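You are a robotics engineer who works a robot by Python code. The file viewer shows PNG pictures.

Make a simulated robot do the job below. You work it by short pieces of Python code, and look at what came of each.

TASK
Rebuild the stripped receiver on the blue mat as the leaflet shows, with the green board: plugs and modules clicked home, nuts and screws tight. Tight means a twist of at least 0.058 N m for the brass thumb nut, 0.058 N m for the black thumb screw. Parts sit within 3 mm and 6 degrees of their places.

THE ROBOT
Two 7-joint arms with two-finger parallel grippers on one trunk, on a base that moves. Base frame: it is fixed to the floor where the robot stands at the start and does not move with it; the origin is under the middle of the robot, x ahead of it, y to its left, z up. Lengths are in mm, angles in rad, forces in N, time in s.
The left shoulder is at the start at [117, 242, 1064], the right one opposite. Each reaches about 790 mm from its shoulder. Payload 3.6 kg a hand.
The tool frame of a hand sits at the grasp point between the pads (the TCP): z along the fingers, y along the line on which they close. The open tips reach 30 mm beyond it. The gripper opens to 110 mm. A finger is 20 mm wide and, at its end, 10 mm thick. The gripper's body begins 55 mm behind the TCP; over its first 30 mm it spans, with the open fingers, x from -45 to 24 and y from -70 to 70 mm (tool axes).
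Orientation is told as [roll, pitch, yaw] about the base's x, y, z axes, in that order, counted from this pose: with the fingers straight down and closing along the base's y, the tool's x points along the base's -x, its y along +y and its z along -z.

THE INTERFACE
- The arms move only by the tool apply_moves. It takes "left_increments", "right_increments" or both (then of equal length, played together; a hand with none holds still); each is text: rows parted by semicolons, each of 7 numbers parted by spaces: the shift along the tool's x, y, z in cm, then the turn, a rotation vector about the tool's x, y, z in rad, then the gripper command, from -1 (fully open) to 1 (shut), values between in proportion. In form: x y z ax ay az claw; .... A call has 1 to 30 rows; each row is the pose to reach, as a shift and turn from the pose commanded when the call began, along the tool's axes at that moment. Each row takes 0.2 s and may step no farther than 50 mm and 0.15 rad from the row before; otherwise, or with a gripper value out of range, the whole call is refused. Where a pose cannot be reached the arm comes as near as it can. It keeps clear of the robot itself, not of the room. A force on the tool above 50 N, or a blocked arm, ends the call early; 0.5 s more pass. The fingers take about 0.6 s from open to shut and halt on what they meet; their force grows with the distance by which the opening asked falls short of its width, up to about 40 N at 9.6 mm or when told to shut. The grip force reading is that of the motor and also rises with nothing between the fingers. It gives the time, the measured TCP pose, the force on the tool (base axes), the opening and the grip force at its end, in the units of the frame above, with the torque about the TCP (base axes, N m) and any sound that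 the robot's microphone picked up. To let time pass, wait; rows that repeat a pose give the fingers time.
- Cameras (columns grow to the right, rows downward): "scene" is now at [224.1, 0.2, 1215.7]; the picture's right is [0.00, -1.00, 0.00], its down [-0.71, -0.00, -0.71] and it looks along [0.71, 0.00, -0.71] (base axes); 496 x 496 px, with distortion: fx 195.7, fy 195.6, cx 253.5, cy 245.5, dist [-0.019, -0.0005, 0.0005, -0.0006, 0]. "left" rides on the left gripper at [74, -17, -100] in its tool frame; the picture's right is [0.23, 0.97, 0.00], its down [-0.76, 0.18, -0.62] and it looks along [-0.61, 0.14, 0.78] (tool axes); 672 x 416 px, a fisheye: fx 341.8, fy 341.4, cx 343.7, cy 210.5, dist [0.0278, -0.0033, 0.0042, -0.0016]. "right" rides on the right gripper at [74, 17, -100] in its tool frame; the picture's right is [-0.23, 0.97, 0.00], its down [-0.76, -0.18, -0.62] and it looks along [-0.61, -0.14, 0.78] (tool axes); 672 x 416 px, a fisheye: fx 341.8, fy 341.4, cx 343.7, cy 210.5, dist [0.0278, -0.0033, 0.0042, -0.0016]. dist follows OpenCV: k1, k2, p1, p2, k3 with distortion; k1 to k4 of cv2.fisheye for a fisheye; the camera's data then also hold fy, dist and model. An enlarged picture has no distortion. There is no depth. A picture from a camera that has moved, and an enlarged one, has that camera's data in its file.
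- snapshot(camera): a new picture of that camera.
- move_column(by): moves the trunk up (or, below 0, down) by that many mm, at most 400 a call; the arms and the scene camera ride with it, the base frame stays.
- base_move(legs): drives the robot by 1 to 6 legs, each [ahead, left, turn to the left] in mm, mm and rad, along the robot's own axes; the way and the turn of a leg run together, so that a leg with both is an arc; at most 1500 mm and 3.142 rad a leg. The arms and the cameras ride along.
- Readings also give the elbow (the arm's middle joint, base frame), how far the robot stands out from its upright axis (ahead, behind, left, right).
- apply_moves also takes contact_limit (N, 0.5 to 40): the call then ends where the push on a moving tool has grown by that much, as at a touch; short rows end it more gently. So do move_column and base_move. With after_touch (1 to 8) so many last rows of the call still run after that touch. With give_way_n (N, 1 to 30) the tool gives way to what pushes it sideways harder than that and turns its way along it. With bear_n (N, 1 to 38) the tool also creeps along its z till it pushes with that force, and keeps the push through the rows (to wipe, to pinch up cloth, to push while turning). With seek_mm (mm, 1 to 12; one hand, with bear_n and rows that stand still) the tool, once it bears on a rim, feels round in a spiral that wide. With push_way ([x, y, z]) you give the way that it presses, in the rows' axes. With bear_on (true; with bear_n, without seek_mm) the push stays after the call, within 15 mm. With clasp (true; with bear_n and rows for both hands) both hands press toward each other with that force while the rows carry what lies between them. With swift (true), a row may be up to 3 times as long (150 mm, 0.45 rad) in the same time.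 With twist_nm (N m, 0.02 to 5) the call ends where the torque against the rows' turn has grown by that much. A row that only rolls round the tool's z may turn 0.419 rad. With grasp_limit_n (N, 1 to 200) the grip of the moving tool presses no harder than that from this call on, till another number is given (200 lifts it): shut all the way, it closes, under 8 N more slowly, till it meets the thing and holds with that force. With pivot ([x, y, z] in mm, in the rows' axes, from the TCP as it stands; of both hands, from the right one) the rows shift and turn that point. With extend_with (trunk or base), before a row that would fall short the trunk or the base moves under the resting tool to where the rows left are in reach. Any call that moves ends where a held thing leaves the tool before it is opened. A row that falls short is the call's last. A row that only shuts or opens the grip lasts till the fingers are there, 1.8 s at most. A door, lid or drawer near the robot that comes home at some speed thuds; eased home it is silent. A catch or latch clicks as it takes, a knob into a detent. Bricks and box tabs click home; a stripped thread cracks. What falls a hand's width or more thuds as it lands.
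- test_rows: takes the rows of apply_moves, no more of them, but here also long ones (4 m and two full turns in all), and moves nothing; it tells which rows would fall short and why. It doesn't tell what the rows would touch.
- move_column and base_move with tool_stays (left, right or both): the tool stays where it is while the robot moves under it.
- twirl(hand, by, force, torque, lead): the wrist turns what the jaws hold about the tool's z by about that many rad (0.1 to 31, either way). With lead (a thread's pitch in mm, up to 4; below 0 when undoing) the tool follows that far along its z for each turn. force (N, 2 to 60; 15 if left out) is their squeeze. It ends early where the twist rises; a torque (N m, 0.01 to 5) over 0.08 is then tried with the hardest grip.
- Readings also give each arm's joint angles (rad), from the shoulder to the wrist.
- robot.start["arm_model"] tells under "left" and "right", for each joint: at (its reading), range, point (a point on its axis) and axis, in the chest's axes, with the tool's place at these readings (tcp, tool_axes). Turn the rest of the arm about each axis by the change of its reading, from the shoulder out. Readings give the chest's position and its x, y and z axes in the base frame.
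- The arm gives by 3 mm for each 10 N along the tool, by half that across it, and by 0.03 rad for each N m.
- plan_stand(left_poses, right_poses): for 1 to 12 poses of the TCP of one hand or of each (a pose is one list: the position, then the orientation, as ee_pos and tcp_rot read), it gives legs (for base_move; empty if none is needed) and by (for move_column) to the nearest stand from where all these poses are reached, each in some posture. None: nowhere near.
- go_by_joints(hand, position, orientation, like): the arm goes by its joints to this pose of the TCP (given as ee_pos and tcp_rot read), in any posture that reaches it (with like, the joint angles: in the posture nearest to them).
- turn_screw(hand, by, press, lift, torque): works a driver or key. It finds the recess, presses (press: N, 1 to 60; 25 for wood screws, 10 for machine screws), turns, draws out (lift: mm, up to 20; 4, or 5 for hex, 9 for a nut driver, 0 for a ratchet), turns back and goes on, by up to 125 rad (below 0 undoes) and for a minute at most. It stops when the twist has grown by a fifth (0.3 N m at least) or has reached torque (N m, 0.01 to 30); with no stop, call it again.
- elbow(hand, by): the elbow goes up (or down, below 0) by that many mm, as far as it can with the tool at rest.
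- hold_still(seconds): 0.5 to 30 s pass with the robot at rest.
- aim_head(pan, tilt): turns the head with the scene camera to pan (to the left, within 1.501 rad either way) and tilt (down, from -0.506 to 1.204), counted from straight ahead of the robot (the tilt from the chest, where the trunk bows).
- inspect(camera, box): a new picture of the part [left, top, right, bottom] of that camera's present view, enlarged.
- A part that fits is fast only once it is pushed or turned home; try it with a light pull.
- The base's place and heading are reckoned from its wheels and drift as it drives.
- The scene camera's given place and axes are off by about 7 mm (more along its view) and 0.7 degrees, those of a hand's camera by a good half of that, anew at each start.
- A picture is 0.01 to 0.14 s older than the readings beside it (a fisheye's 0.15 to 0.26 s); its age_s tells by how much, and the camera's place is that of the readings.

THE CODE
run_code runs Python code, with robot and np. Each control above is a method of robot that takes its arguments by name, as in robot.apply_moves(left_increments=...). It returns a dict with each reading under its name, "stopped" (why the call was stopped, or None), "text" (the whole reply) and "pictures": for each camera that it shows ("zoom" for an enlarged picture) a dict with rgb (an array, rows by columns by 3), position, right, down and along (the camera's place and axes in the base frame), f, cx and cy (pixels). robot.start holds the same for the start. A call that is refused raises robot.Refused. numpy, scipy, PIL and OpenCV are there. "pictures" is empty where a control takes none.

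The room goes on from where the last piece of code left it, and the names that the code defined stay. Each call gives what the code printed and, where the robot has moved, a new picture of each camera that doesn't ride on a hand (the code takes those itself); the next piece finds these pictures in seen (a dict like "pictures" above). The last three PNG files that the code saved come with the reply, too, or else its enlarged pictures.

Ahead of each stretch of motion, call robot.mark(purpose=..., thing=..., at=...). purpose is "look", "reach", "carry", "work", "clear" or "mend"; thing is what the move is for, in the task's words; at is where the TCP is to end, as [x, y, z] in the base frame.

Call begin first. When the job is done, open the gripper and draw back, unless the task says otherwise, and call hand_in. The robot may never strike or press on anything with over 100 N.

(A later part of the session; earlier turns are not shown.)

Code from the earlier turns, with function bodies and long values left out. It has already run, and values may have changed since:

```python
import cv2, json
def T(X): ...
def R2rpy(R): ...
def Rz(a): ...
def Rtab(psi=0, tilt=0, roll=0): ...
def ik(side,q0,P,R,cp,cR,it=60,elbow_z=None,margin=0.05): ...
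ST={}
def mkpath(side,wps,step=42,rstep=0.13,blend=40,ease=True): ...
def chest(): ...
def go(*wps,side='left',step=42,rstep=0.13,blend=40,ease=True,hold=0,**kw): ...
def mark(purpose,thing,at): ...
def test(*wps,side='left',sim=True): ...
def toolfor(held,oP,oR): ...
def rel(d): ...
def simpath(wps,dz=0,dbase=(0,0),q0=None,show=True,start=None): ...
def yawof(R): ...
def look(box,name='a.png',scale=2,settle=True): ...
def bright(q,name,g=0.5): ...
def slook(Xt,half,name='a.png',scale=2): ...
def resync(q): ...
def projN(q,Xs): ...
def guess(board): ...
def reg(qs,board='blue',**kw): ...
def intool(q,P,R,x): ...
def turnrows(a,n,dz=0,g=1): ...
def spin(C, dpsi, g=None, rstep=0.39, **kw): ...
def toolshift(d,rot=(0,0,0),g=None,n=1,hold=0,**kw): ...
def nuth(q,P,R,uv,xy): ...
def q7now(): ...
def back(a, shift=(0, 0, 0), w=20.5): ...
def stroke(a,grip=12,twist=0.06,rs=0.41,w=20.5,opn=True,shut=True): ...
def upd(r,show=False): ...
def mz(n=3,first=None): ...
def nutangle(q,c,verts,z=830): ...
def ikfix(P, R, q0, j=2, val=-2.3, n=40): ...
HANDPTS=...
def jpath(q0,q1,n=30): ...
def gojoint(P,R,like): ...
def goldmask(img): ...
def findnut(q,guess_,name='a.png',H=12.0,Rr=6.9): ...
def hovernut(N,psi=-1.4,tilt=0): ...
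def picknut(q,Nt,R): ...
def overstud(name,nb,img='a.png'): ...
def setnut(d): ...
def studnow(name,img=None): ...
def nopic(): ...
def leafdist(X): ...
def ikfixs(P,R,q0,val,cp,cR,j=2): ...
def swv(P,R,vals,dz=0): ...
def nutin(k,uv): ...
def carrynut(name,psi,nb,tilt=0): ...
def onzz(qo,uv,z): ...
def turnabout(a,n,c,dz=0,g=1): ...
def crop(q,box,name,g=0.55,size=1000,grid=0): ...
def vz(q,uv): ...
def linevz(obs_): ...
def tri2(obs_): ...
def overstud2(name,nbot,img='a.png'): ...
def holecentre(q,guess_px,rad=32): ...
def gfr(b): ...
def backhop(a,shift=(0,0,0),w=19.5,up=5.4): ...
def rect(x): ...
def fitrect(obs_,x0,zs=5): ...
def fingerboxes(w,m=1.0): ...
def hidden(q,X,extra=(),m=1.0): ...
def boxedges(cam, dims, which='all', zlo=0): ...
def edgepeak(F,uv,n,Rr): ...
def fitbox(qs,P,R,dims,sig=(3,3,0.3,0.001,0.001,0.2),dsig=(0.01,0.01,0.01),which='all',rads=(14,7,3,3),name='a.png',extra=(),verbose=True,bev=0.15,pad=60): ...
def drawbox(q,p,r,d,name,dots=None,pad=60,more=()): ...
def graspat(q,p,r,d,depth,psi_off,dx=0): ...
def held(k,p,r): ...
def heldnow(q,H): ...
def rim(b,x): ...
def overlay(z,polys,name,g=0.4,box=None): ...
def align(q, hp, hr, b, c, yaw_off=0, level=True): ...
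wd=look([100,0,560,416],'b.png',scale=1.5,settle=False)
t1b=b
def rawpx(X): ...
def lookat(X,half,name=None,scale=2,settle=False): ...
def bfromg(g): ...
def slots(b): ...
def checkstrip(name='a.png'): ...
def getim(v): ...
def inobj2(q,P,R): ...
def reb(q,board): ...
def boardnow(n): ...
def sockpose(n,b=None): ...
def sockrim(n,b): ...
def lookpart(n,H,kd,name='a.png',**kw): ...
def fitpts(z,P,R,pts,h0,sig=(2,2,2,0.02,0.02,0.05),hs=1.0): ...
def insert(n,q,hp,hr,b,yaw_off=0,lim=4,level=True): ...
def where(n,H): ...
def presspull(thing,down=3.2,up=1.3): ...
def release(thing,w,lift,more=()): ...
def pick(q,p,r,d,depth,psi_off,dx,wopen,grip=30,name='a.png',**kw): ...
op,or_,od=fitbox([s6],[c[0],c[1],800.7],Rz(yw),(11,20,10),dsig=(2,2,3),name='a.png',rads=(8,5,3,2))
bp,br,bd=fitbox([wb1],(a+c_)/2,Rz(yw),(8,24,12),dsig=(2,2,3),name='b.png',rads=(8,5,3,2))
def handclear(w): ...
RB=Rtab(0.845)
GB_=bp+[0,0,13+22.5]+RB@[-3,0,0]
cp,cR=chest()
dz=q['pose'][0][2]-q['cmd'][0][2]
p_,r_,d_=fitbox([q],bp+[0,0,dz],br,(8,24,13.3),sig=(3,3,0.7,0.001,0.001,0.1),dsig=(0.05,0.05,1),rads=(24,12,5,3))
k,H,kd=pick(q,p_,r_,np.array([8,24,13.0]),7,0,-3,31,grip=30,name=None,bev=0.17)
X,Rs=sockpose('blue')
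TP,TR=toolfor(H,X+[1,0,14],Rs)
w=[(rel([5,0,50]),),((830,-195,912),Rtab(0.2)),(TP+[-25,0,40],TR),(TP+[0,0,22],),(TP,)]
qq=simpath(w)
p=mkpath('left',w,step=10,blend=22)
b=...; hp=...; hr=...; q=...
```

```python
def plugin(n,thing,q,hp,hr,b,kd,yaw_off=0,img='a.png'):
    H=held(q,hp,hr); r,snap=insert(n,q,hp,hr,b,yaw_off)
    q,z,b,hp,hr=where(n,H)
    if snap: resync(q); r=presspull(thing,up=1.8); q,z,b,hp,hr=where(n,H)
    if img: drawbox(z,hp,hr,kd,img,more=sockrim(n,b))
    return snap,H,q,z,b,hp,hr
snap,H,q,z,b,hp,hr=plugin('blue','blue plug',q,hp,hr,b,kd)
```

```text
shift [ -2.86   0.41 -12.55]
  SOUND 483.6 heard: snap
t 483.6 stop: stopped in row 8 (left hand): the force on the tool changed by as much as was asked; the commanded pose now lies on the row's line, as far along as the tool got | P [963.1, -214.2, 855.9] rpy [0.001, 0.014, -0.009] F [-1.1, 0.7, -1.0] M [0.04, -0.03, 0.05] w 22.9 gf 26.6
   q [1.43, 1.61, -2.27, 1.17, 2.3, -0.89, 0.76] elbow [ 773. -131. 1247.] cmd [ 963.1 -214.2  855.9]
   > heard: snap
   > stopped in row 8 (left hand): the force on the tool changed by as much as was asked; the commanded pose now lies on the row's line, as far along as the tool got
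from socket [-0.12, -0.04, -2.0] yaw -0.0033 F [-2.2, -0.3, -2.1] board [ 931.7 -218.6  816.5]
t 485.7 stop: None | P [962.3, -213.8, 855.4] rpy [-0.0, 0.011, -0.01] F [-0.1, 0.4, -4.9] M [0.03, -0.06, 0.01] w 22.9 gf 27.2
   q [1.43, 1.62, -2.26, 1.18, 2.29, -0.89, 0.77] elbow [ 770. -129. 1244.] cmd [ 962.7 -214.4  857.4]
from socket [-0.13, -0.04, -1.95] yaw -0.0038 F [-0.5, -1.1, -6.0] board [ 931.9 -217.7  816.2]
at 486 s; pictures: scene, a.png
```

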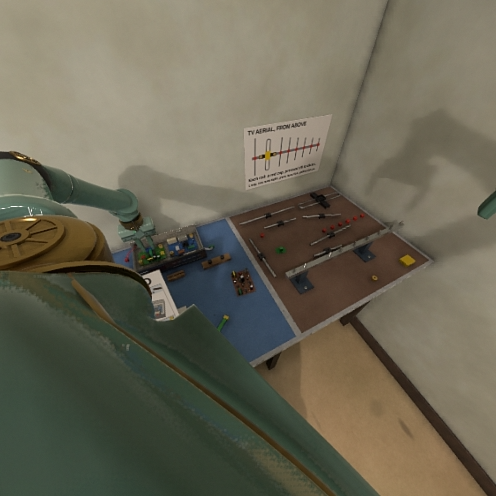

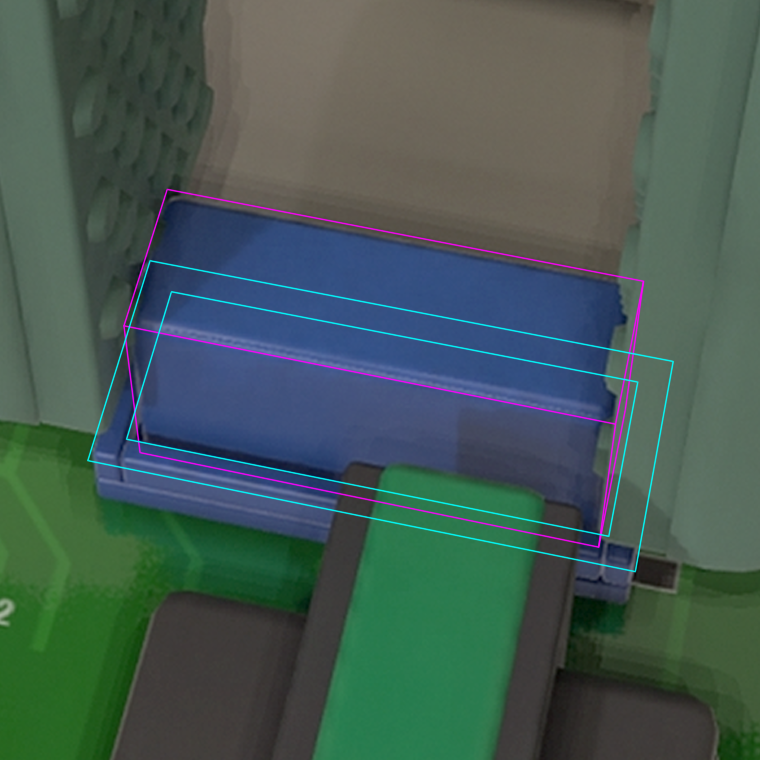

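```python
RO=Rtab(-0.638); GO=op+[0,0,13.3+23]
mark('clear','blue plug',rel([0,0,45])); go((rel([0,0,-1.8]),None,29),ease=False,hold=1,quiet=True)
mark('reach','orange plug',GO)
w=[(rel([0,0,46]),None,29),(GO+[30,-10,68],Rtab(-0.55)),(GO+[-2,1,58],RO),(GO+[-1,1,25],)]
qq=simpath(w+[(GO,)]); p=mkpath('left',w,step=10,blend=14); print([(P).round(0).tolist() for P,R,g in p if P[0]<870])
r=go(*w,blend=14,step=36)
q=look([230,40,450,260],None,scale=2); resync(q); dz=q['pose'][0][2]-q['cmd'][0][2]
p_,r_,d_=fitbox([q],op+[0,0,dz],or_,(9,20,13.0),sig=(3,3,0.7,0.001,0.001,0.1),dsig=(0.05,0.05,1),rads=(24,12,5,3),bev=0.17,pad=200)
```

```text
sim: err 0.0 0.00 q [1.59, 2.06, -2.42, 1.74, 1.62, -0.79, 0.5] elbow [ 698.  -14. 1254.] d 433 clear 149 149
[[862.0, -153.0, 905.0], [854.0, -149.0, 904.0], [845.0, -145.0, 902.0], [836.0, -142.0, 899.0], [829.0, -139.0, 894.0], [825.0, -138.0, 886.0], [824.0, -138.0, 876.0], [825.0, -138.0, 867.0], [825.0, -138.0, 862.0]]
t 488.8 stop: None | P [824.1, -136.4, 861.3] rpy [-0.003, 0.001, -0.636] F [0.0, 0.4, -0.5] M [-0.02, -0.0, -0.01] w 28.9 gf 0.1
   q [1.4, 2.07, -2.26, 1.8, 1.67, -0.76, 0.49] elbow [ 697.  -13. 1284.] cmd [ 824.8 -137.7  862. ]
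box [823.73, -137.82, 801.71] yaw -0.6396 up [-0.0, 0.0001] dims [9.0, 20.02, 12.64] n 123 med 0.28
at 489 s; pictures: scene, a.png
```

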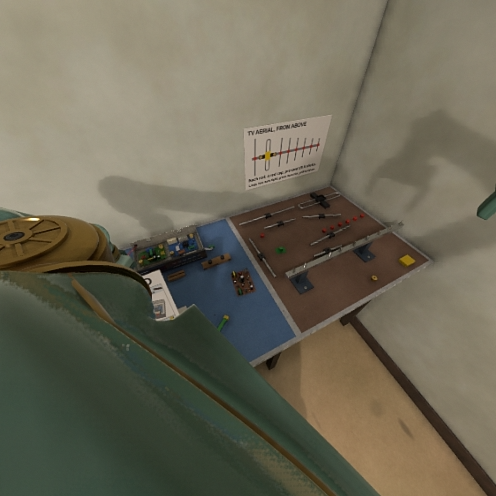

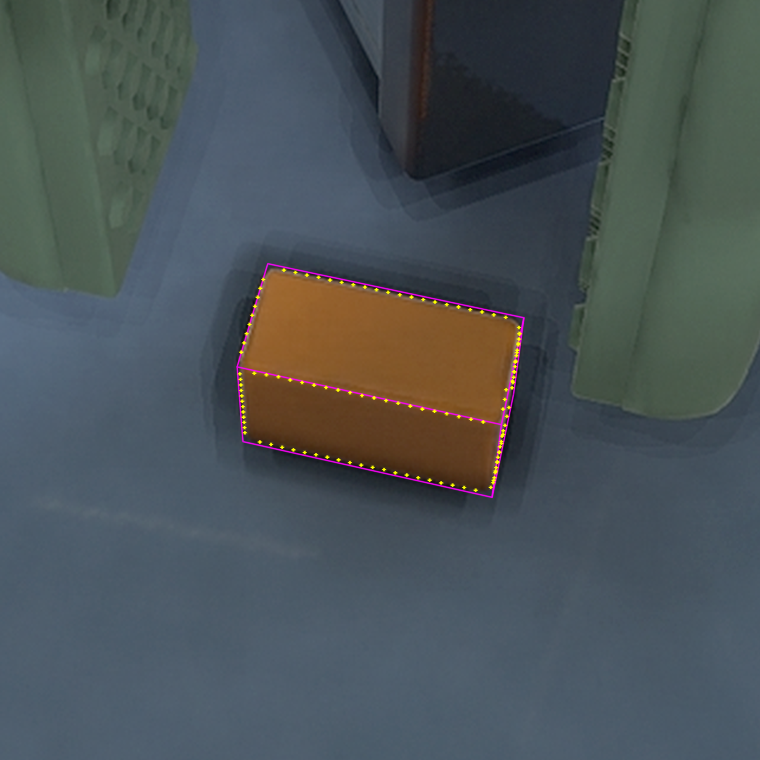

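```python
k,H,kd=pick(q,p_,r_,np.array([9,20,12.8]),7,0,0,27,grip=30,name=None,bev=0.17)
X,Rs=sockpose('orange'); TP,TR=toolfor(H,X+[0,0,12],Rs); print(TP,R2rpy(TR))
w=[(rel([-1,1,40]),),(rel([2,-6,74]),),(TP+[-10,30,38],TR),(TP+[0,0,20],),(TP,)]
qq=simpath(w); p=mkpath('left',w,step=10,blend=18); print([(P+R@H[0]).round(0).tolist() for P,R,g in p if 824<P[0]<860 or P[0]>890], handclear(w))
if abs(H[0][1])<1 and 18<ST['left_gripper_width']<20.5:
    mark('carry','orange plug',TP+[0,0,-14.3]); r=go(*w,blend=18)
    q,z,b,hp,hr,hd=lookpart('orange',H,kd,sig=(0.7,0.5,0.4,0.01,0.02,0.02),rads=(6,4,3),bev=0.17)
```

```text
t 491.6 stop: None | P [825.0, -137.5, 836.6] rpy [-0.002, -0.005, -0.641] F [-0.1, 0.0, -0.2] M [-0.01, -0.02, 0.02] w 18.7 gf 28.1
   q [1.44, 2.0, -2.38, 1.74, 1.64, -0.65, 0.48] elbow [ 714.  -29. 1272.] cmd [ 823.9 -137.6  836.9]
box [824.02, -137.5, 800.23] yaw -0.6415 up [0.0001, 0.0] dims [9.0, 20.0, 12.83] n 59 med 0.13
in tool [-0.14, -0.05, 35.68]
[ 899.13 -326.93  867.88] [-0.   -0.   -0.02]
 sim: err 0.0 0.00 q [1.26, 1.58, -1.91, 1.52, 1.87, -0.97, 1.38] elbow [ 780. -145. 1250.] d 475 clear 162 192
[[824.0, -139.0, 854.0], [825.0, -142.0, 864.0], [827.0, -147.0, 871.0], [831.0, -155.0, 875.0], [834.0, -164.0, 875.0], [838.0, -173.0, 874.0], [842.0, -182.0, 874.0], [845.0, -191.0, 874.0], [849.0, -200.0, 873.0], [853.0, -209.0, 873.0], [856.0, -218.0, 873.0], [860.0, -226.0, 873.0], [892.0, -306.0, 864.0], [895.0, -314.0, 860.0], [898.0, -322.0, 855.0], [899.0, -327.0, 847.0], [899.0, -327.0, 837.0], [899.0, -327.0, 832.0]] 114
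t 494.3 stop: None | P [897.9, -329.3, 868.4] rpy [-0.003, -0.008, -0.021] F [-0.6, -0.5, 0.6] M [0.02, 0.02, 0.02] w 18.7 gf 27.9
   q [1.19, 1.59, -1.83, 1.53, 1.86, -0.98, 1.38] elbow [ 777. -143. 1250.] cmd [ 899.1 -326.9  867.9]
blue n 13 [930.43, -338.43, 816.53] yaw -0.0194 tilt [0.1 0.2] rms 0.44
box [900.04, -328.02, 833.66] yaw -0.0176 up [-0.0126, 0.0027] dims [9.01, 20.0, 12.8] n 61 med 0.39
in tool [-0.18, 0.07, 35.64] | from socket [1.36, -1.19, 12.72] yaw 0.0018 F [-0.3, 0.7, 0.6]
at 495 s; pictures: scene, a.png
```

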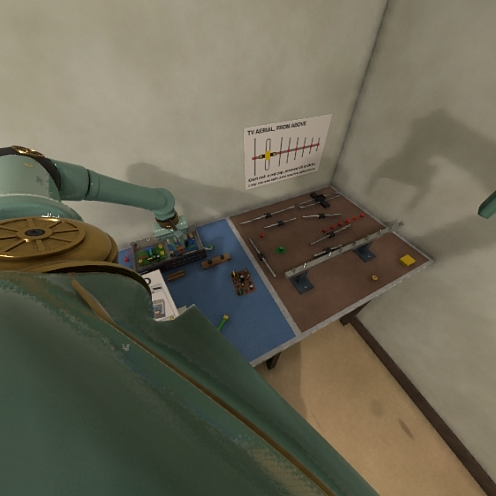

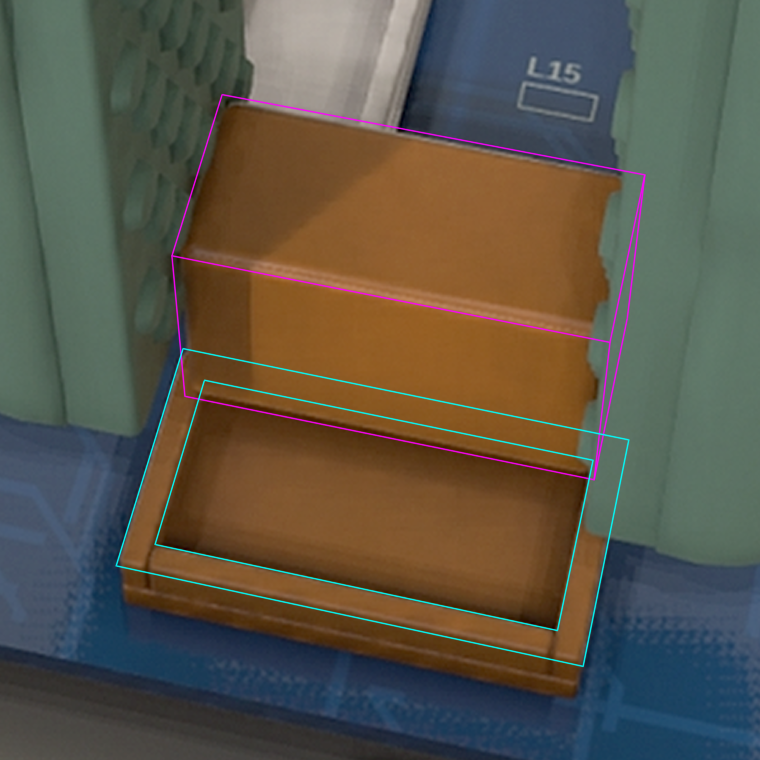

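```python
def plugin(n,thing,q,hp,hr,b,kd,yaw_off=0,img='a.png',up=1.2):
    H=held(q,hp,hr); r,snap=insert(n,q,hp,hr,b,yaw_off)
    q,z,b,hp,hr=where(n,H)
    if snap: resync(q); r=presspull(thing,up=up+max(-1,min(1,0.3*ST['left_ft_force'][2]))); q,z,b,hp,hr=where(n,H)
    if img: drawbox(z,hp,hr,kd,img,more=sockrim(n,b))
    return snap,H,q,z,b,hp,hr
snap,H,q,z,b,hp,hr=plugin('orange','orange plug',q,hp,hr,b,kd)
gr1=look([300,20,620,340],'b.png',scale=1.6,settle=False); gr1b=b
```

```text
shift [ -0.9    1.12 -12.71]
  SOUND 496.8 heard: snap
t 496.8 stop: stopped in row 8 (left hand): the force on the tool changed by as much as was asked; the commanded pose now lies on the row's line, as far along as the tool got | P [896.7, -327.9, 854.1] rpy [0.001, 0.0, -0.022] F [-0.8, -0.1, -1.2] M [-0.05, 0.02, 0.01] w 18.7 gf 27.7
   q [1.16, 1.55, -1.85, 1.5, 1.88, -0.94, 1.35] elbow [ 781. -150. 1244.] cmd [ 896.7 -327.9  854.1]
   > heard: snap
   > stopped in row 8 (left hand): the force on the tool changed by as much as was asked; the commanded pose now lies on the row's line, as far along as the tool got
from socket [-0.03, 0.11, -2.03] yaw 0.0020 F [0.8, -0.2, -0.7] board [ 927.7 -338.6  816.9]
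t 499.0 stop: None | P [897.0, -328.0, 854.1] rpy [0.005, 0.004, -0.022] F [-1.1, 0.9, -1.1] M [-0.04, -0.04, 0.02] w 18.7 gf 28.1
   q [1.16, 1.55, -1.84, 1.49, 1.89, -0.95, 1.34] elbow [ 780. -151. 1244.] cmd [ 896.4 -327.4  855.5]
from socket [0.02, 0.16, -2.32] yaw 0.0009 F [-2.7, -0.1, -2.1] board [ 929.5 -339.6  816.3]
at 500 s; pictures: scene, a.png, b.png
```

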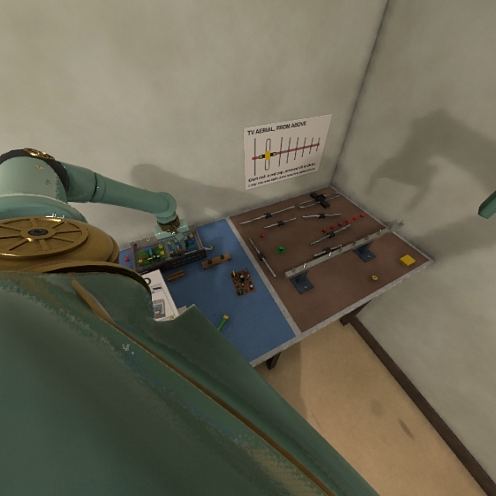

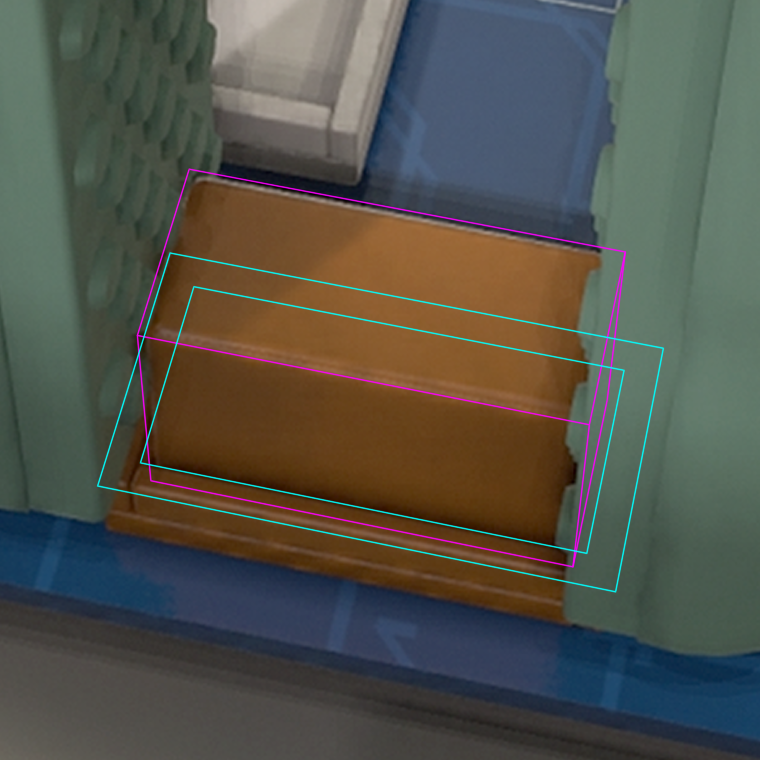

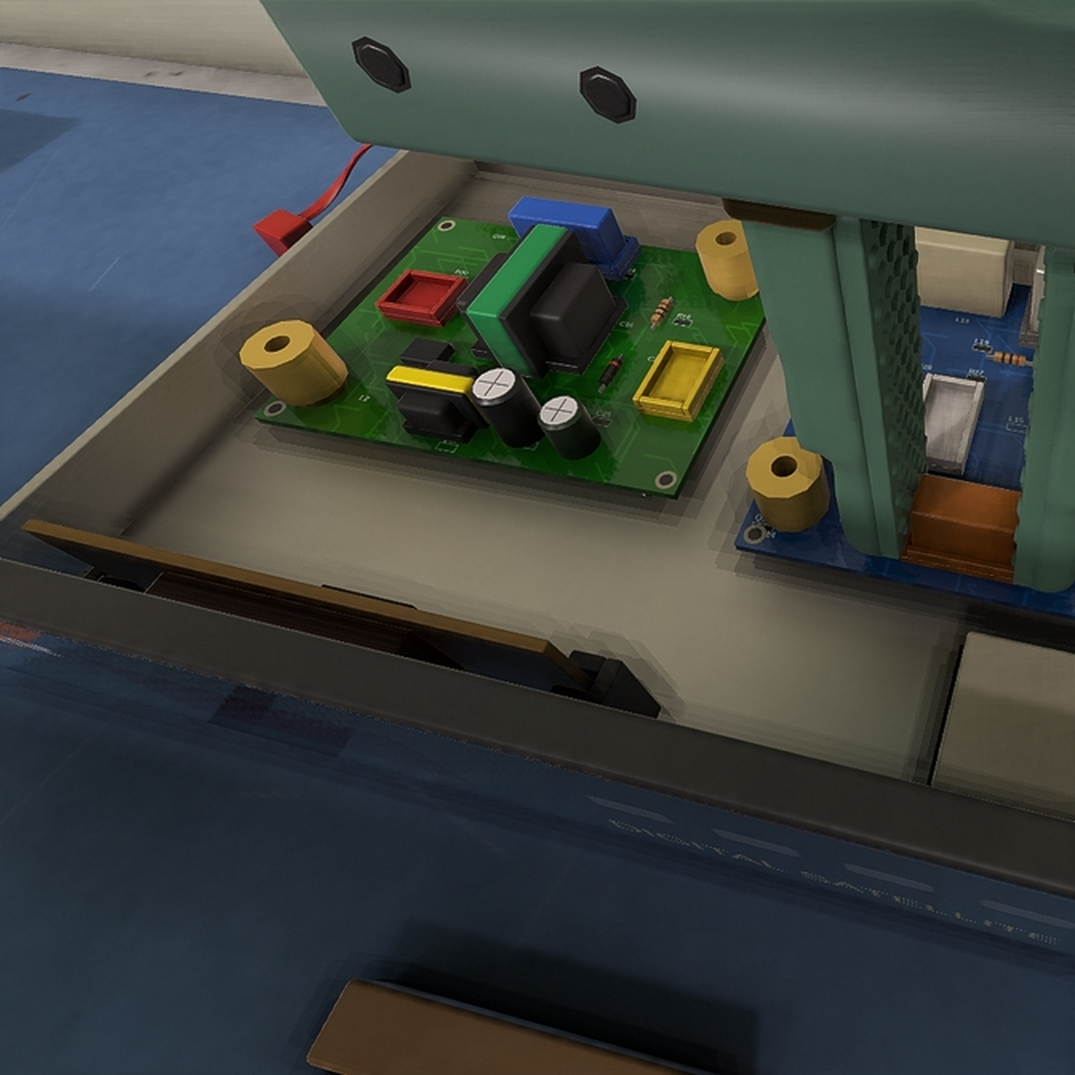

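```python
gr1=lookat((885,-425,812),75,None,scale=1.5); bright(gr1,'a.png',0.6)
X=[onzz(wd,np.array(p,float),813.5) for p in ((132,596),(209,594),(201,619),(122,620))]; c=np.mean(X,0); yw=np.arctan2(*(X[1]+X[2]-X[0]-X[3])[1::-1])-np.pi/2; print(c,yw,np.linalg.norm(X[0]-X[1]),np.linalg.norm(X[1]-X[2]))
gp,gr,gd=fitbox([wd],[c[0],c[1],800.7],Rz(yw),(8,22,13),dsig=(0.2,0.2,1),name='b.png',rads=(6,4,2,2),pad=130)
print('in blue',t1b[1].T@(gp-t1b[0]),yawof(gr)-yawof(t1b[1]))
```

```text
[ 892.75 -429.67  813.5 ] 0.23025751893906832 20.48757973819945 7.29837153918344
box [892.91, -429.45, 800.68] yaw 0.2356 up [-0.0, -0.0] dims [7.94, 21.97, 12.98] n 112 med 0.37
in blue [-34.75 -93.56 -14.99] 0.255928644106532
at 500 s; pictures: a.png, b.png
```

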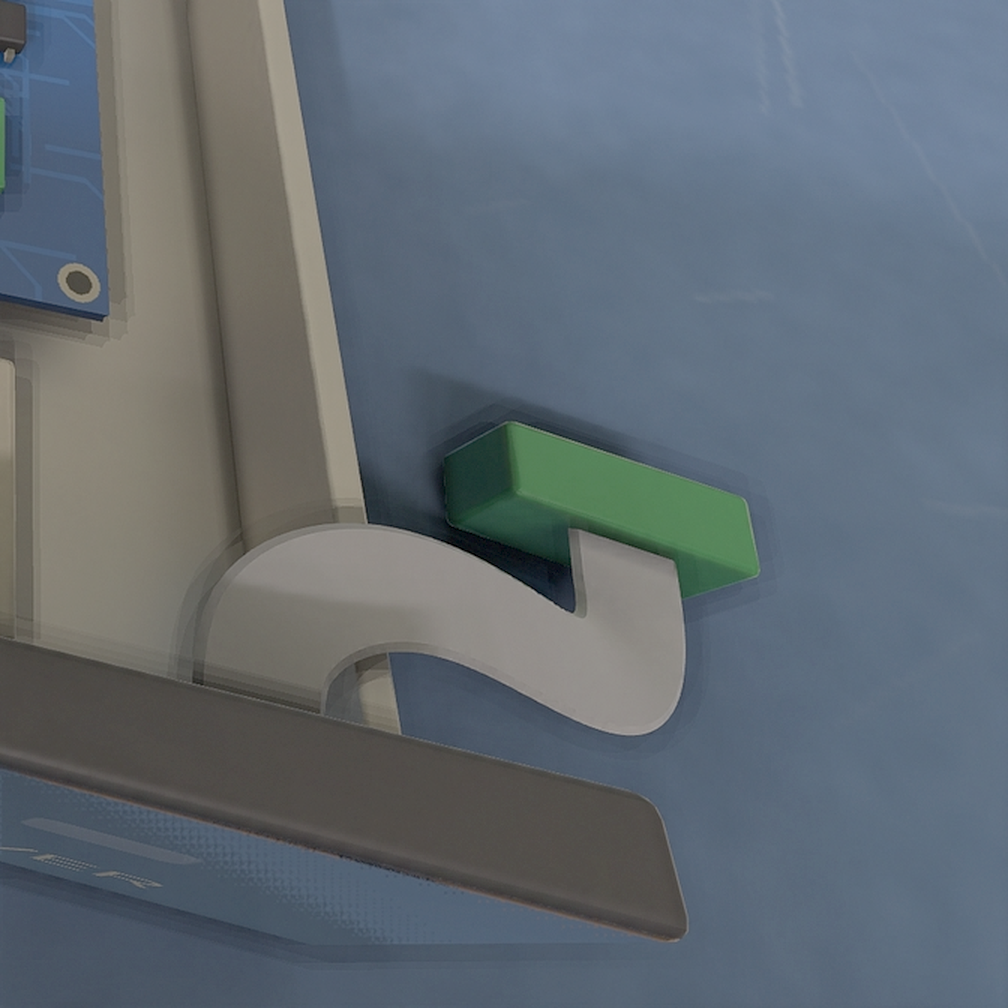

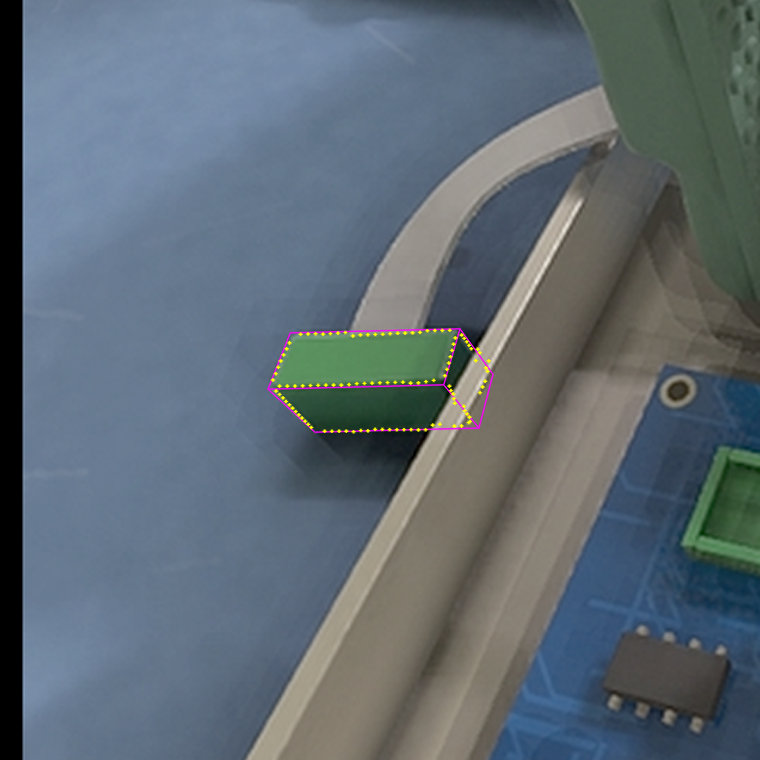

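```python
gp=gr1b[0]+gr1b[1]@[-34.75,-93.56,-15.0]; gp,gr,gd=fitbox([gr1],gp,Rz(0.236),(8,22,13),sig=(2,2,0.7,0.001,0.001,0.05),dsig=(0.05,0.05,0.3),name=None,rads=(16,8,4,3),bev=0.17)
RG_=Rtab(-np.pi/2+yawof(gr)); GG=np.r_[gp[:2],800.7]+[0,0,13+22]+RG_@[-14.3,0,0]
mark('clear','orange plug',rel([0,0,30])); go((rel([0,0,-1.0]),None,25),ease=False,hold=1,quiet=True)
mark('reach','green plug',GG)
w=[(rel([0,0,32]),None,25),(GG+[0,5,50],RG_,19),(GG+[0,0,27],)]
qq=simpath(w+[(GG,)]); p=mkpath('left',w,step=10,blend=14); print([(P).round(0).tolist() for P,R,g in p][2::2])
r=go(*w,blend=14,step=36)
q=look([230,40,450,260],None,scale=2); resync(q); dz=q['pose'][0][2]-q['cmd'][0][2]
p_,r_,d_=fitbox([q],np.r_[gp[:2],801.2+dz],gr,(8,22,12.8),sig=(3,3,0.7,0.001,0.001,0.1),dsig=(0.05,0.05,0.3),rads=(24,12,5,3),bev=0.17,pad=200)
```

```text
box [891.96, -432.35, 801.25] yaw 0.1968 up [-0.0, -0.0] dims [8.0, 22.0, 13.0] n 28 med 0.47
 sim: err 0.0 0.00 q [1.17, 1.23, -1.75, 1.25, 1.91, -1.07, 0.13] elbow [ 788. -242. 1201.] d 521 clear 164 164
[[896.0, -328.0, 878.0], [896.0, -343.0, 886.0], [896.0, -362.0, 886.0], [896.0, -381.0, 886.0], [895.0, -400.0, 886.0], [895.0, -419.0, 886.0], [895.0, -438.0, 884.0], [895.0, -445.0, 867.0]]
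t 503.5 stop: None | P [895.4, -445.8, 862.5] rpy [-0.002, 0.003, -1.37] F [0.7, 0.2, 0.1] M [-0.01, 0.0, 0.0] w 19.7 gf 0.0
   q [1.2, 1.28, -1.72, 1.31, 1.92, -1.15, 0.17] elbow [ 789. -228. 1208.] cmd [ 894.8 -446.4  862.7]
box [889.48, -428.11, 800.98] yaw 0.2659 up [-0.0, -0.0] dims [8.0, 22.0, 12.8] n 29 med 0.45
at 504 s; pictures: scene, a.png
```

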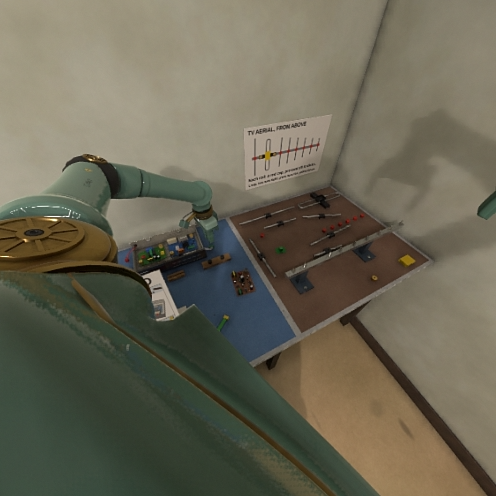

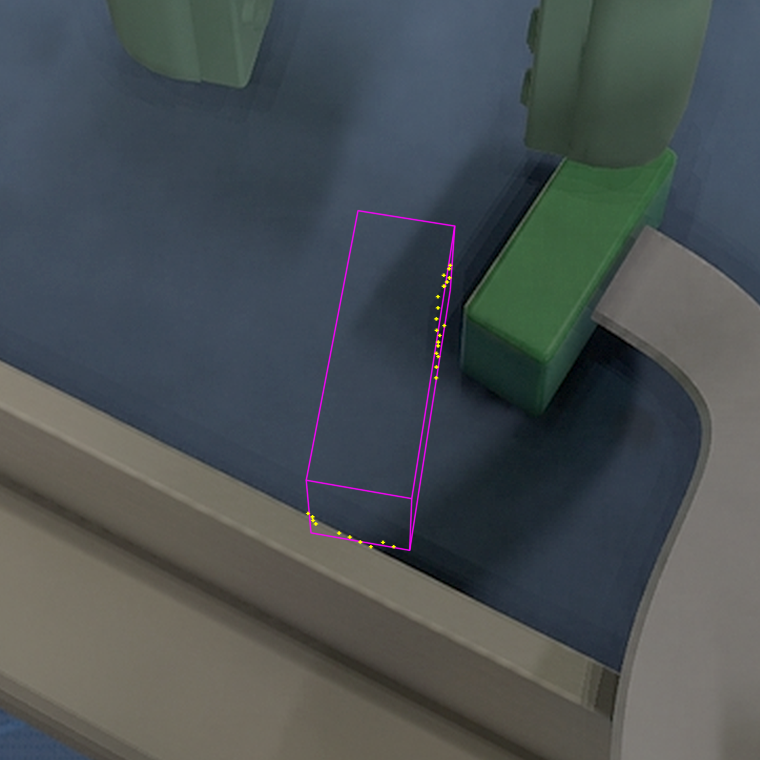

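```python
def colormask(q,kind):
    im=q['img'].astype(float); R_,G_,B_=im[...,0],im[...,1],im[...,2]
    if kind=='green': return (G_>1.25*R_)&(G_>1.3*B_)&(G_>45)&((G_-R_)>22)
    if kind=='red': return (R_>1.8*G_)&(R_>1.6*B_)&(R_>50)
def searchbox(q,kind,c0,dims,z,span=22,yaws=np.arange(-0.9,0.9,0.08)):
    m=colormask(q,kind).astype(np.uint8); s=4; ms=cv2.resize(m.astype(np.float32),None,fx=1/s,fy=1/s,interpolation=cv2.INTER_AREA)*2-0.8; best=(-1e9,)
    C=np.array([[a*dims[0]/2,b*dims[1]/2,c*dims[2]] for a in(-1,1) for b in(-1,1) for c in(0,1)])
    for yw in yaws:
        for du in np.arange(-span,span+.1,1.5):
            for dv in np.arange(-span,span+.1,1.5):
                p=np.array([c0[0]+du,c0[1]+dv,z]); uv=projN(q,p+C@Rz(yw).T)/s; lo=np.maximum(uv.min(0).astype(int),0); hi=np.minimum(uv.max(0).astype(int)+1,ms.shape[::-1])
                if (hi-lo<2).any(): continue
                t=np.zeros((hi[1]-lo[1],hi[0]-lo[0]),np.uint8); cv2.fillConvexPoly(t,cv2.convexHull((uv-lo).round().astype(np.int32)),1); sc=(t*ms[lo[1]:hi[1],lo[0]:hi[0]]).sum()
                if sc>best[0]: best=(sc,p,yw)
    return best[1],Rz(best[2])
p0,r0=searchbox(q,'green',(880,-435),(8,22,12.8),801.2+dz,span=12); print(p0,yawof(r0))
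p_,r_,d_=fitbox([q],p0,r0,(8,22,12.8),sig=(3,3,0.7,0.001,0.001,0.2),dsig=(0.05,0.05,0.3),rads=(20,10,5,3),bev=0.17,pad=120)
X=[onzz(gr1,np.array(p,float),814) for p in ((511,421),(747,497),(760,573),(517,492))]; c=np.mean(X,0); print('in gr1',c,np.arctan2(*(X[0]+X[3]-X[1]-X[2])[1::-1])-np.pi/2)
```

```text
[ 880.   -444.    801.07] -0.10000000000000041
box [880.02, -443.72, 801.03] yaw -0.0994 up [0.0, 0.0] dims [8.0, 22.0, 12.76] n 89 med 0.48
in gr1 [ 879.23 -444.36  814.  ] -0.14860211934768452
at 504 s; pictures: a.png
```

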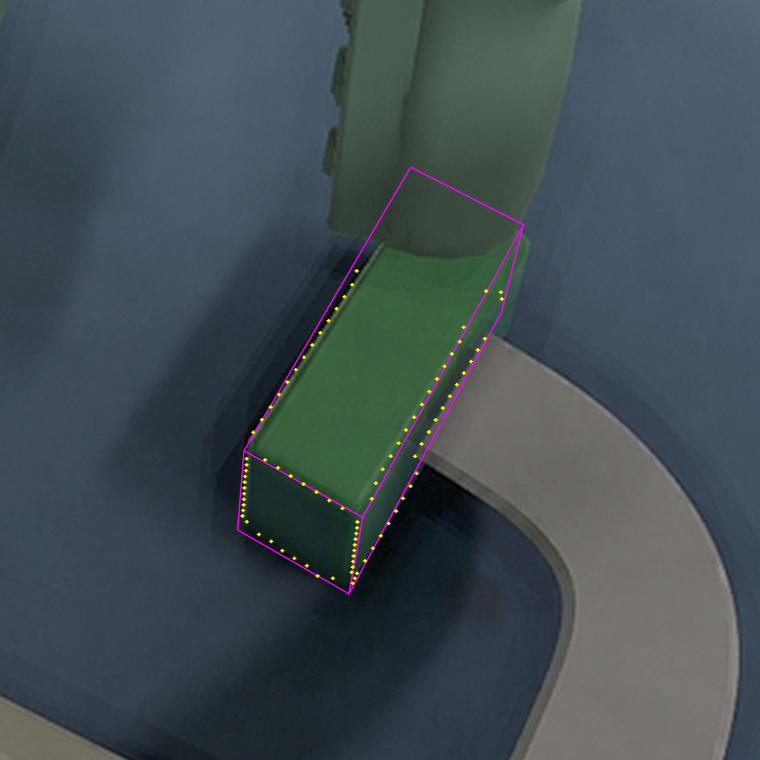

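```python
p_,r_,d_=fitbox([q],[879.7,-443.8,801.05],Rz(-0.15),(8,22,12.8),sig=(1,1,0.3,0.001,0.001,0.05),dsig=(0.05,0.05,0.1),rads=(8,5,3),bev=0.17,name=None)
G,RG=graspat(q,p_,r_,d_,8,-np.pi/2,-14.0)
r=go((G+[0,0,17],RG,17),step=14,quiet=True)
q=look([230,40,450,260],None,scale=2); resync(q)
p_,r_,d_=fitbox([q],p_,r_,(8,22,12.8),sig=(2,2,0.7,0.001,0.001,0.1),dsig=(0.03,0.03,0.2),rads=(16,8,5,3),bev=0.17,name='b.png',pad=120)
print('in tool',held(q,p_,r_)[0])
```

```text
box [879.64, -443.69, 801.09] yaw -0.1437 up [0.0001, 0.0] dims [8.02, 22.0, 12.81] n 89 med 0.55
box [879.34, -443.33, 801.1] yaw -0.1416 up [0.0001, 0.0] dims [8.0, 22.0, 12.79] n 121 med 0.59
in tool [13.88  0.14 51.81]
at 506 s; pictures: scene, b.png
```

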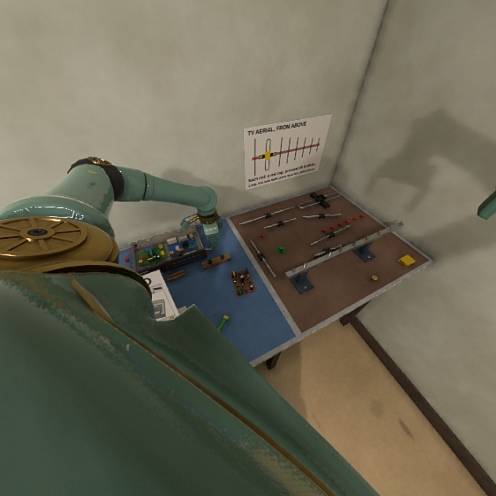

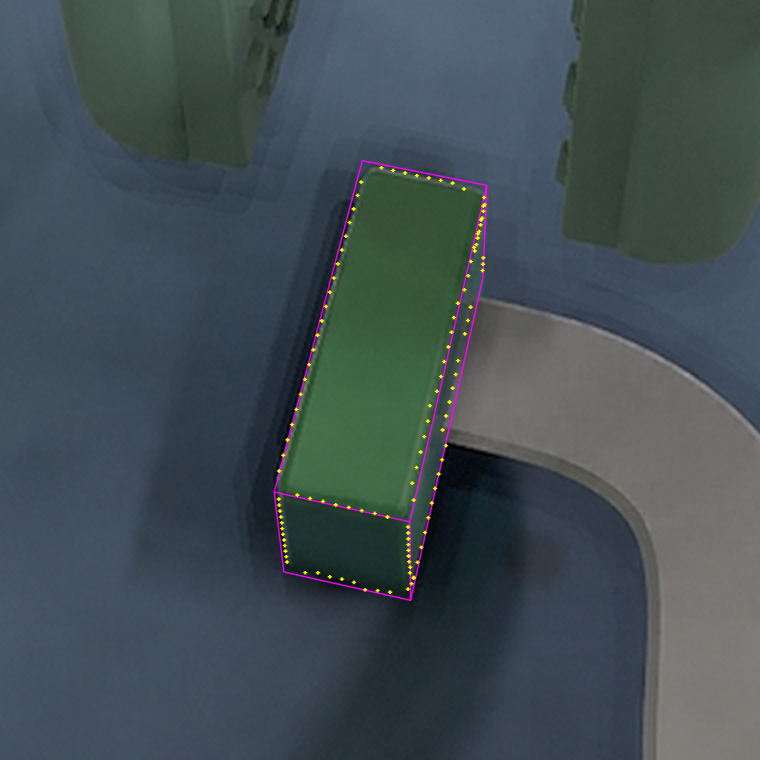

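```python
k,H,kd=pick(q,p_,r_,np.array([8,22,12.8]),8,-np.pi/2,-14.5,15,grip=30,name=None,bev=0.17)
X,Rs=sockpose('green'); TP,TR=toolfor(H,X+[-1,0,11],Rs); print(TP,R2rpy(TR))
w=[(rel([0,0,34]),),(TP+[-6,-20,5],TR),(TP,)]
qq=simpath(w); p=mkpath('left',w,step=10,blend=10); print([(P+R@H[0]).round(0).tolist() for P,R,g in p])
if abs(H[0][1])<1 and 5.5<ST['left_gripper_width']<8.5:
    mark('carry','green plug',TP+[1,0,-13.3]); r=go(*w,blend=10,step=20)
    q,z,b,hp,hr,hd=lookpart('green',H,kd,sig=(0.7,0.5,0.4,0.02,0.03,0.03),rads=(10,6,4,3),bev=0.17)
```

```text
t 507.4 stop: None | P [879.1, -457.3, 837.4] rpy [-0.002, -0.003, -1.71] F [-0.3, 0.1, 1.9] M [0.02, 0.06, 0.01] w 7.0 gf 28.3
   q [1.13, 1.23, -1.7, 1.3, 1.85, -1.09, -0.13] elbow [ 788. -243. 1198.] cmd [ 877.6 -457.3  836.1]
box [879.9, -443.74, 800.82] yaw -0.1393 up [-0.0003, 0.0002] dims [8.0, 22.0, 12.74] n 89 med 0.51
in tool [14.58, 0.09, 35.06]
[ 903.48 -382.6   866.33] [-0.   -0.   -1.59]
 sim: err 0.0 0.00 q [1.14, 1.45, -1.7, 1.42, 1.9, -1.07, -0.13] elbow [ 787. -182. 1230.] d 493 clear 167 180
[[880.0, -443.0, 806.0], [880.0, -443.0, 816.0], [880.0, -443.0, 826.0], [881.0, -438.0, 834.0], [884.0, -429.0, 835.0], [887.0, -420.0, 836.0], [890.0, -410.0, 836.0], [894.0, -401.0, 836.0], [897.0, -392.0, 836.0], [900.0, -382.0, 835.0], [902.0, -373.0, 832.0], [904.0, -368.0, 831.0]]
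t 509.7 stop: None | P [904.3, -380.9, 865.9] rpy [-0.006, -0.012, -1.591] F [-0.4, -1.3, 0.0] M [-0.02, 0.02, 0.0] w 7.0 gf 28.4
   q [1.11, 1.45, -1.68, 1.42, 1.91, -1.06, -0.15] elbow [ 786. -179. 1229.] cmd [ 903.5 -382.6  866.3]
blue n 14 [929.53, -338.03, 816.4] yaw -0.0204 tilt [ 0. -0.] rms 0.15
box [904.25, -367.44, 830.97] yaw -0.0225 up [0.0038, 0.009] dims [8.0, 21.99, 12.54] n 88 med 0.55
in tool [14.51, 0.15, 35.16] | from socket [1.25, 0.13, 10.16] yaw -0.0020 F [0.3, -0.9, -0.2]
at 510 s; pictures: scene, a.png
```

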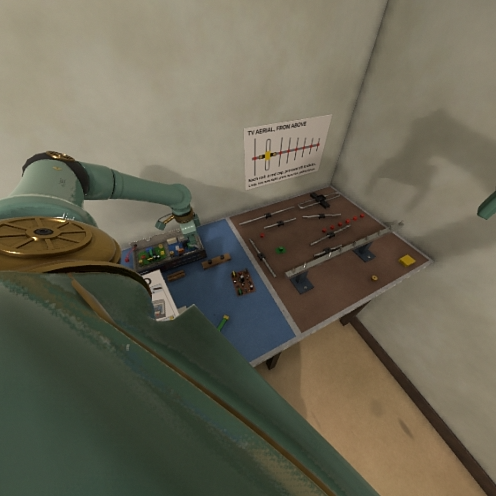

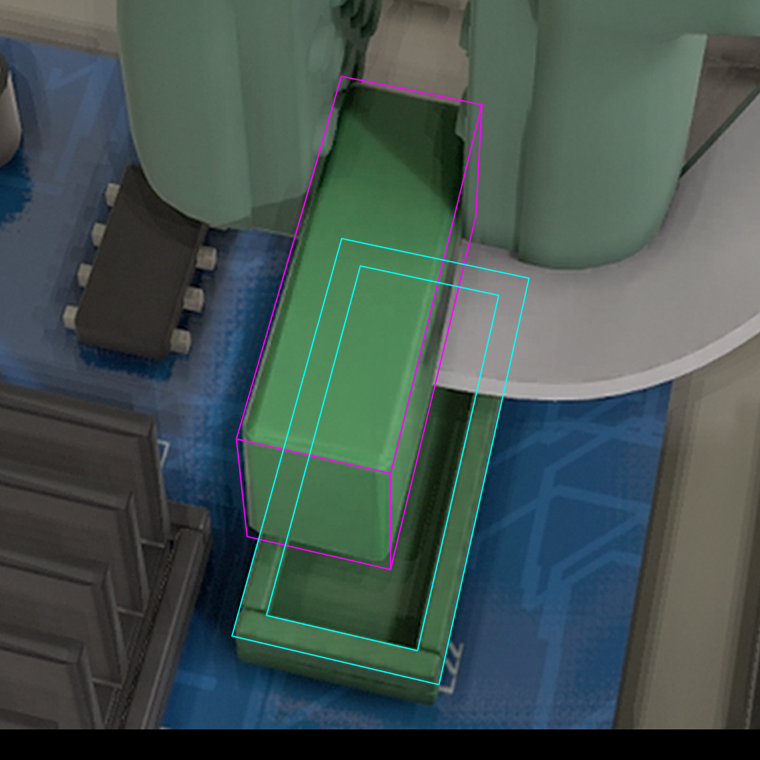

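```python
snap,H,q,z,b,hp,hr=plugin('green','green plug',q,hp,hr,b,kd)
rd0=slook((965,-125,810),22,'b.png',scale=1.5)
```

```text
shift [ -1.36  -0.43 -10.29]
  SOUND 512.1 heard: snap
t 512.1 stop: stopped in row 7 (left hand): the force on the tool changed by as much as was asked; the commanded pose now lies on the row's line, as far along as the tool got | P [902.6, -380.8, 853.9] rpy [-0.002, -0.003, -1.592] F [0.1, 2.0, -1.7] M [0.07, 0.06, 0.02] w 7.0 gf 28.0
   q [1.09, 1.42, -1.68, 1.39, 1.9, -1.04, -0.15] elbow [ 786. -188. 1221.] cmd [ 902.6 -380.8  853.9]
   > heard: snap
   > stopped in row 7 (left hand): the force on the tool changed by as much as was asked; the commanded pose now lies on the row's line, as far along as the tool got
from socket [0.16, 0.36, -1.29] yaw -0.0026 F [-0.6, 2.9, -0.6] board [ 930.8 -337.7  815.6]
t 514.2 stop: None | P [902.7, -380.9, 853.8] rpy [-0.001, 0.001, -1.584] F [0.2, 3.0, -3.0] M [0.03, -0.04, -0.07] w 7.0 gf 28.7
   q [1.09, 1.42, -1.68, 1.39, 1.89, -1.05, -0.14] elbow [ 786. -188. 1221.] cmd [ 903.4 -381.1  854.9]
from socket [0.12, 0.37, -1.3] yaw 0.0040 F [-0.3, 2.4, -3.1] board [ 929.3 -337.6  816.3]
at 515 s; pictures: scene, a.png, b.png
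```

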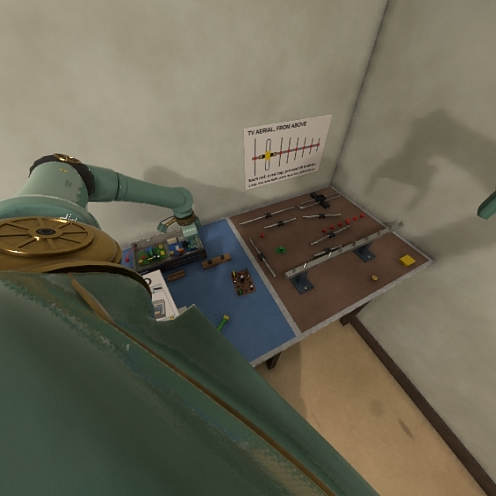

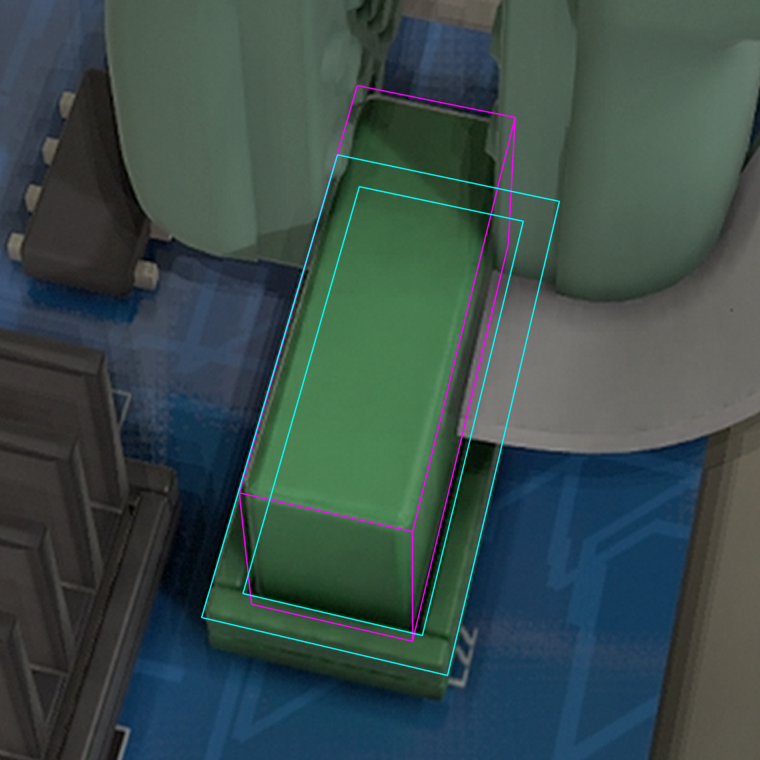

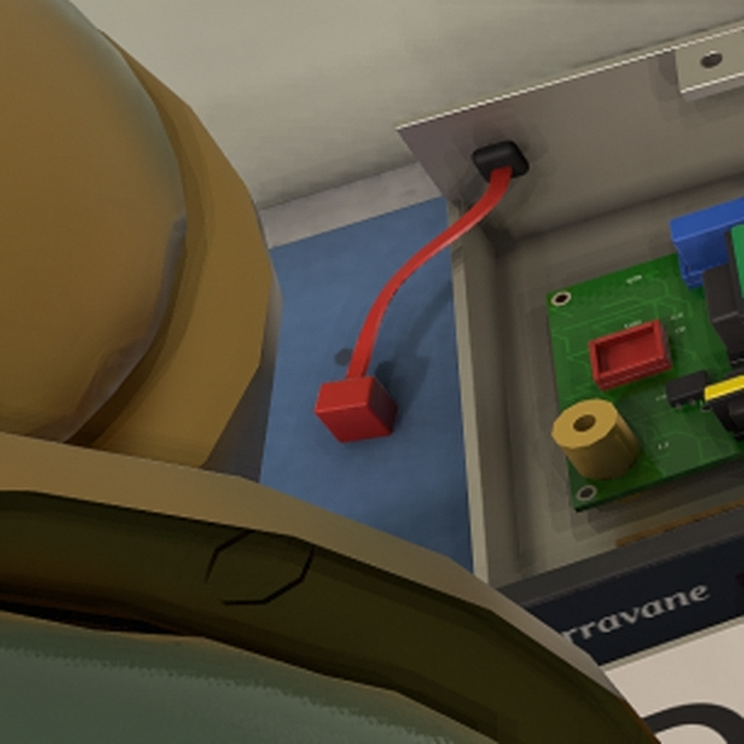

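```python
X=[onzz(rd0,np.array(p,float),813.5) for p in ((317,385),(370,377),(384,403),(331,413))]; c=np.mean(X,0); yw=np.arctan2(*(X[0]+X[3]-X[1]-X[2])[1::-1])-np.pi/2; print(c,yw,np.linalg.norm(X[0]-X[1]),np.linalg.norm(X[1]-X[2]))
print('scene check: red socket',onzz(rd0,np.array([629,346.]),820.3),sockpose('red')[0])
c=c+np.r_[(sockpose('red')[0]-onzz(rd0,np.array([629,346.]),820.3))[:2],0]
RR=Rtab(yw); GR=c+[0,0,23]
mark('clear','green plug',rel([0,0,40])); go((rel([0,0,-1.0]),None,13),ease=False,hold=1,quiet=True)
mark('reach','red plug',GR)
w=[(rel([0,0,42]),None,13),(GR+[-8,-35,58],RR,21),(GR+[0,0,26],)]
qq=simpath(w+[(GR,)]); p=mkpath('left',w,step=10,blend=14); print([(P).round(0).tolist() for P,R,g in p][-10:])
r=go(*w,blend=14)
q=look([230,40,450,260],None,scale=2); resync(q); dz=q['pose'][0][2]-q['cmd'][0][2]
p0,r0=searchbox(q,'red',c,(9,12,12.8),801.2+dz,span=6,yaws=yw+np.arange(-0.3,0.31,0.06)); print(p0,yawof(r0))
p_,r_,d_=fitbox([q],p0,r0,(9,12,12.8),sig=(3,3,0.5,0.001,0.001,0.1),dsig=(0.05,0.05,0.3),rads=(16,10,5,3),bev=0.17,pad=200)
```

```text
[ 958.05 -122.14  813.5 ] -0.22671185410176475 11.731419986012176 10.142953602533229
scene check: red socket [ 937.54 -184.52  820.3 ] [ 937.27 -185.74  820.2 ]
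 sim: err 0.0 0.00 q [1.09, 1.63, -2.25, 1.07, 2.74, -0.72, 0.05] elbow [ 771. -122. 1248.] d 546 clear 181 189
[[942.0, -193.0, 895.0], [944.0, -184.0, 895.0], [946.0, -174.0, 895.0], [948.0, -165.0, 894.0], [950.0, -156.0, 891.0], [952.0, -148.0, 885.0], [954.0, -141.0, 879.0], [955.0, -134.0, 872.0], [957.0, -127.0, 866.0], [958.0, -123.0, 862.0]]
t 518.9 stop: None | P [955.4, -123.7, 863.4] rpy [0.001, 0.001, -0.218] F [-0.1, -0.5, 0.2] M [0.02, 0.02, -0.03] w 20.5 gf 0.0
   q [1.07, 1.73, -2.09, 1.17, 2.53, -0.78, 0.22] elbow [ 762. -100. 1269.] cmd [ 957.8 -123.4  862.5]
[ 959.28 -121.86  801.96] -0.16671185410176476
box [958.95, -122.77, 801.81] yaw -0.2287 up [-0.0, 0.0] dims [8.99, 11.99, 12.56] n 93 med 0.47
at 519 s; pictures: scene, a.png
```

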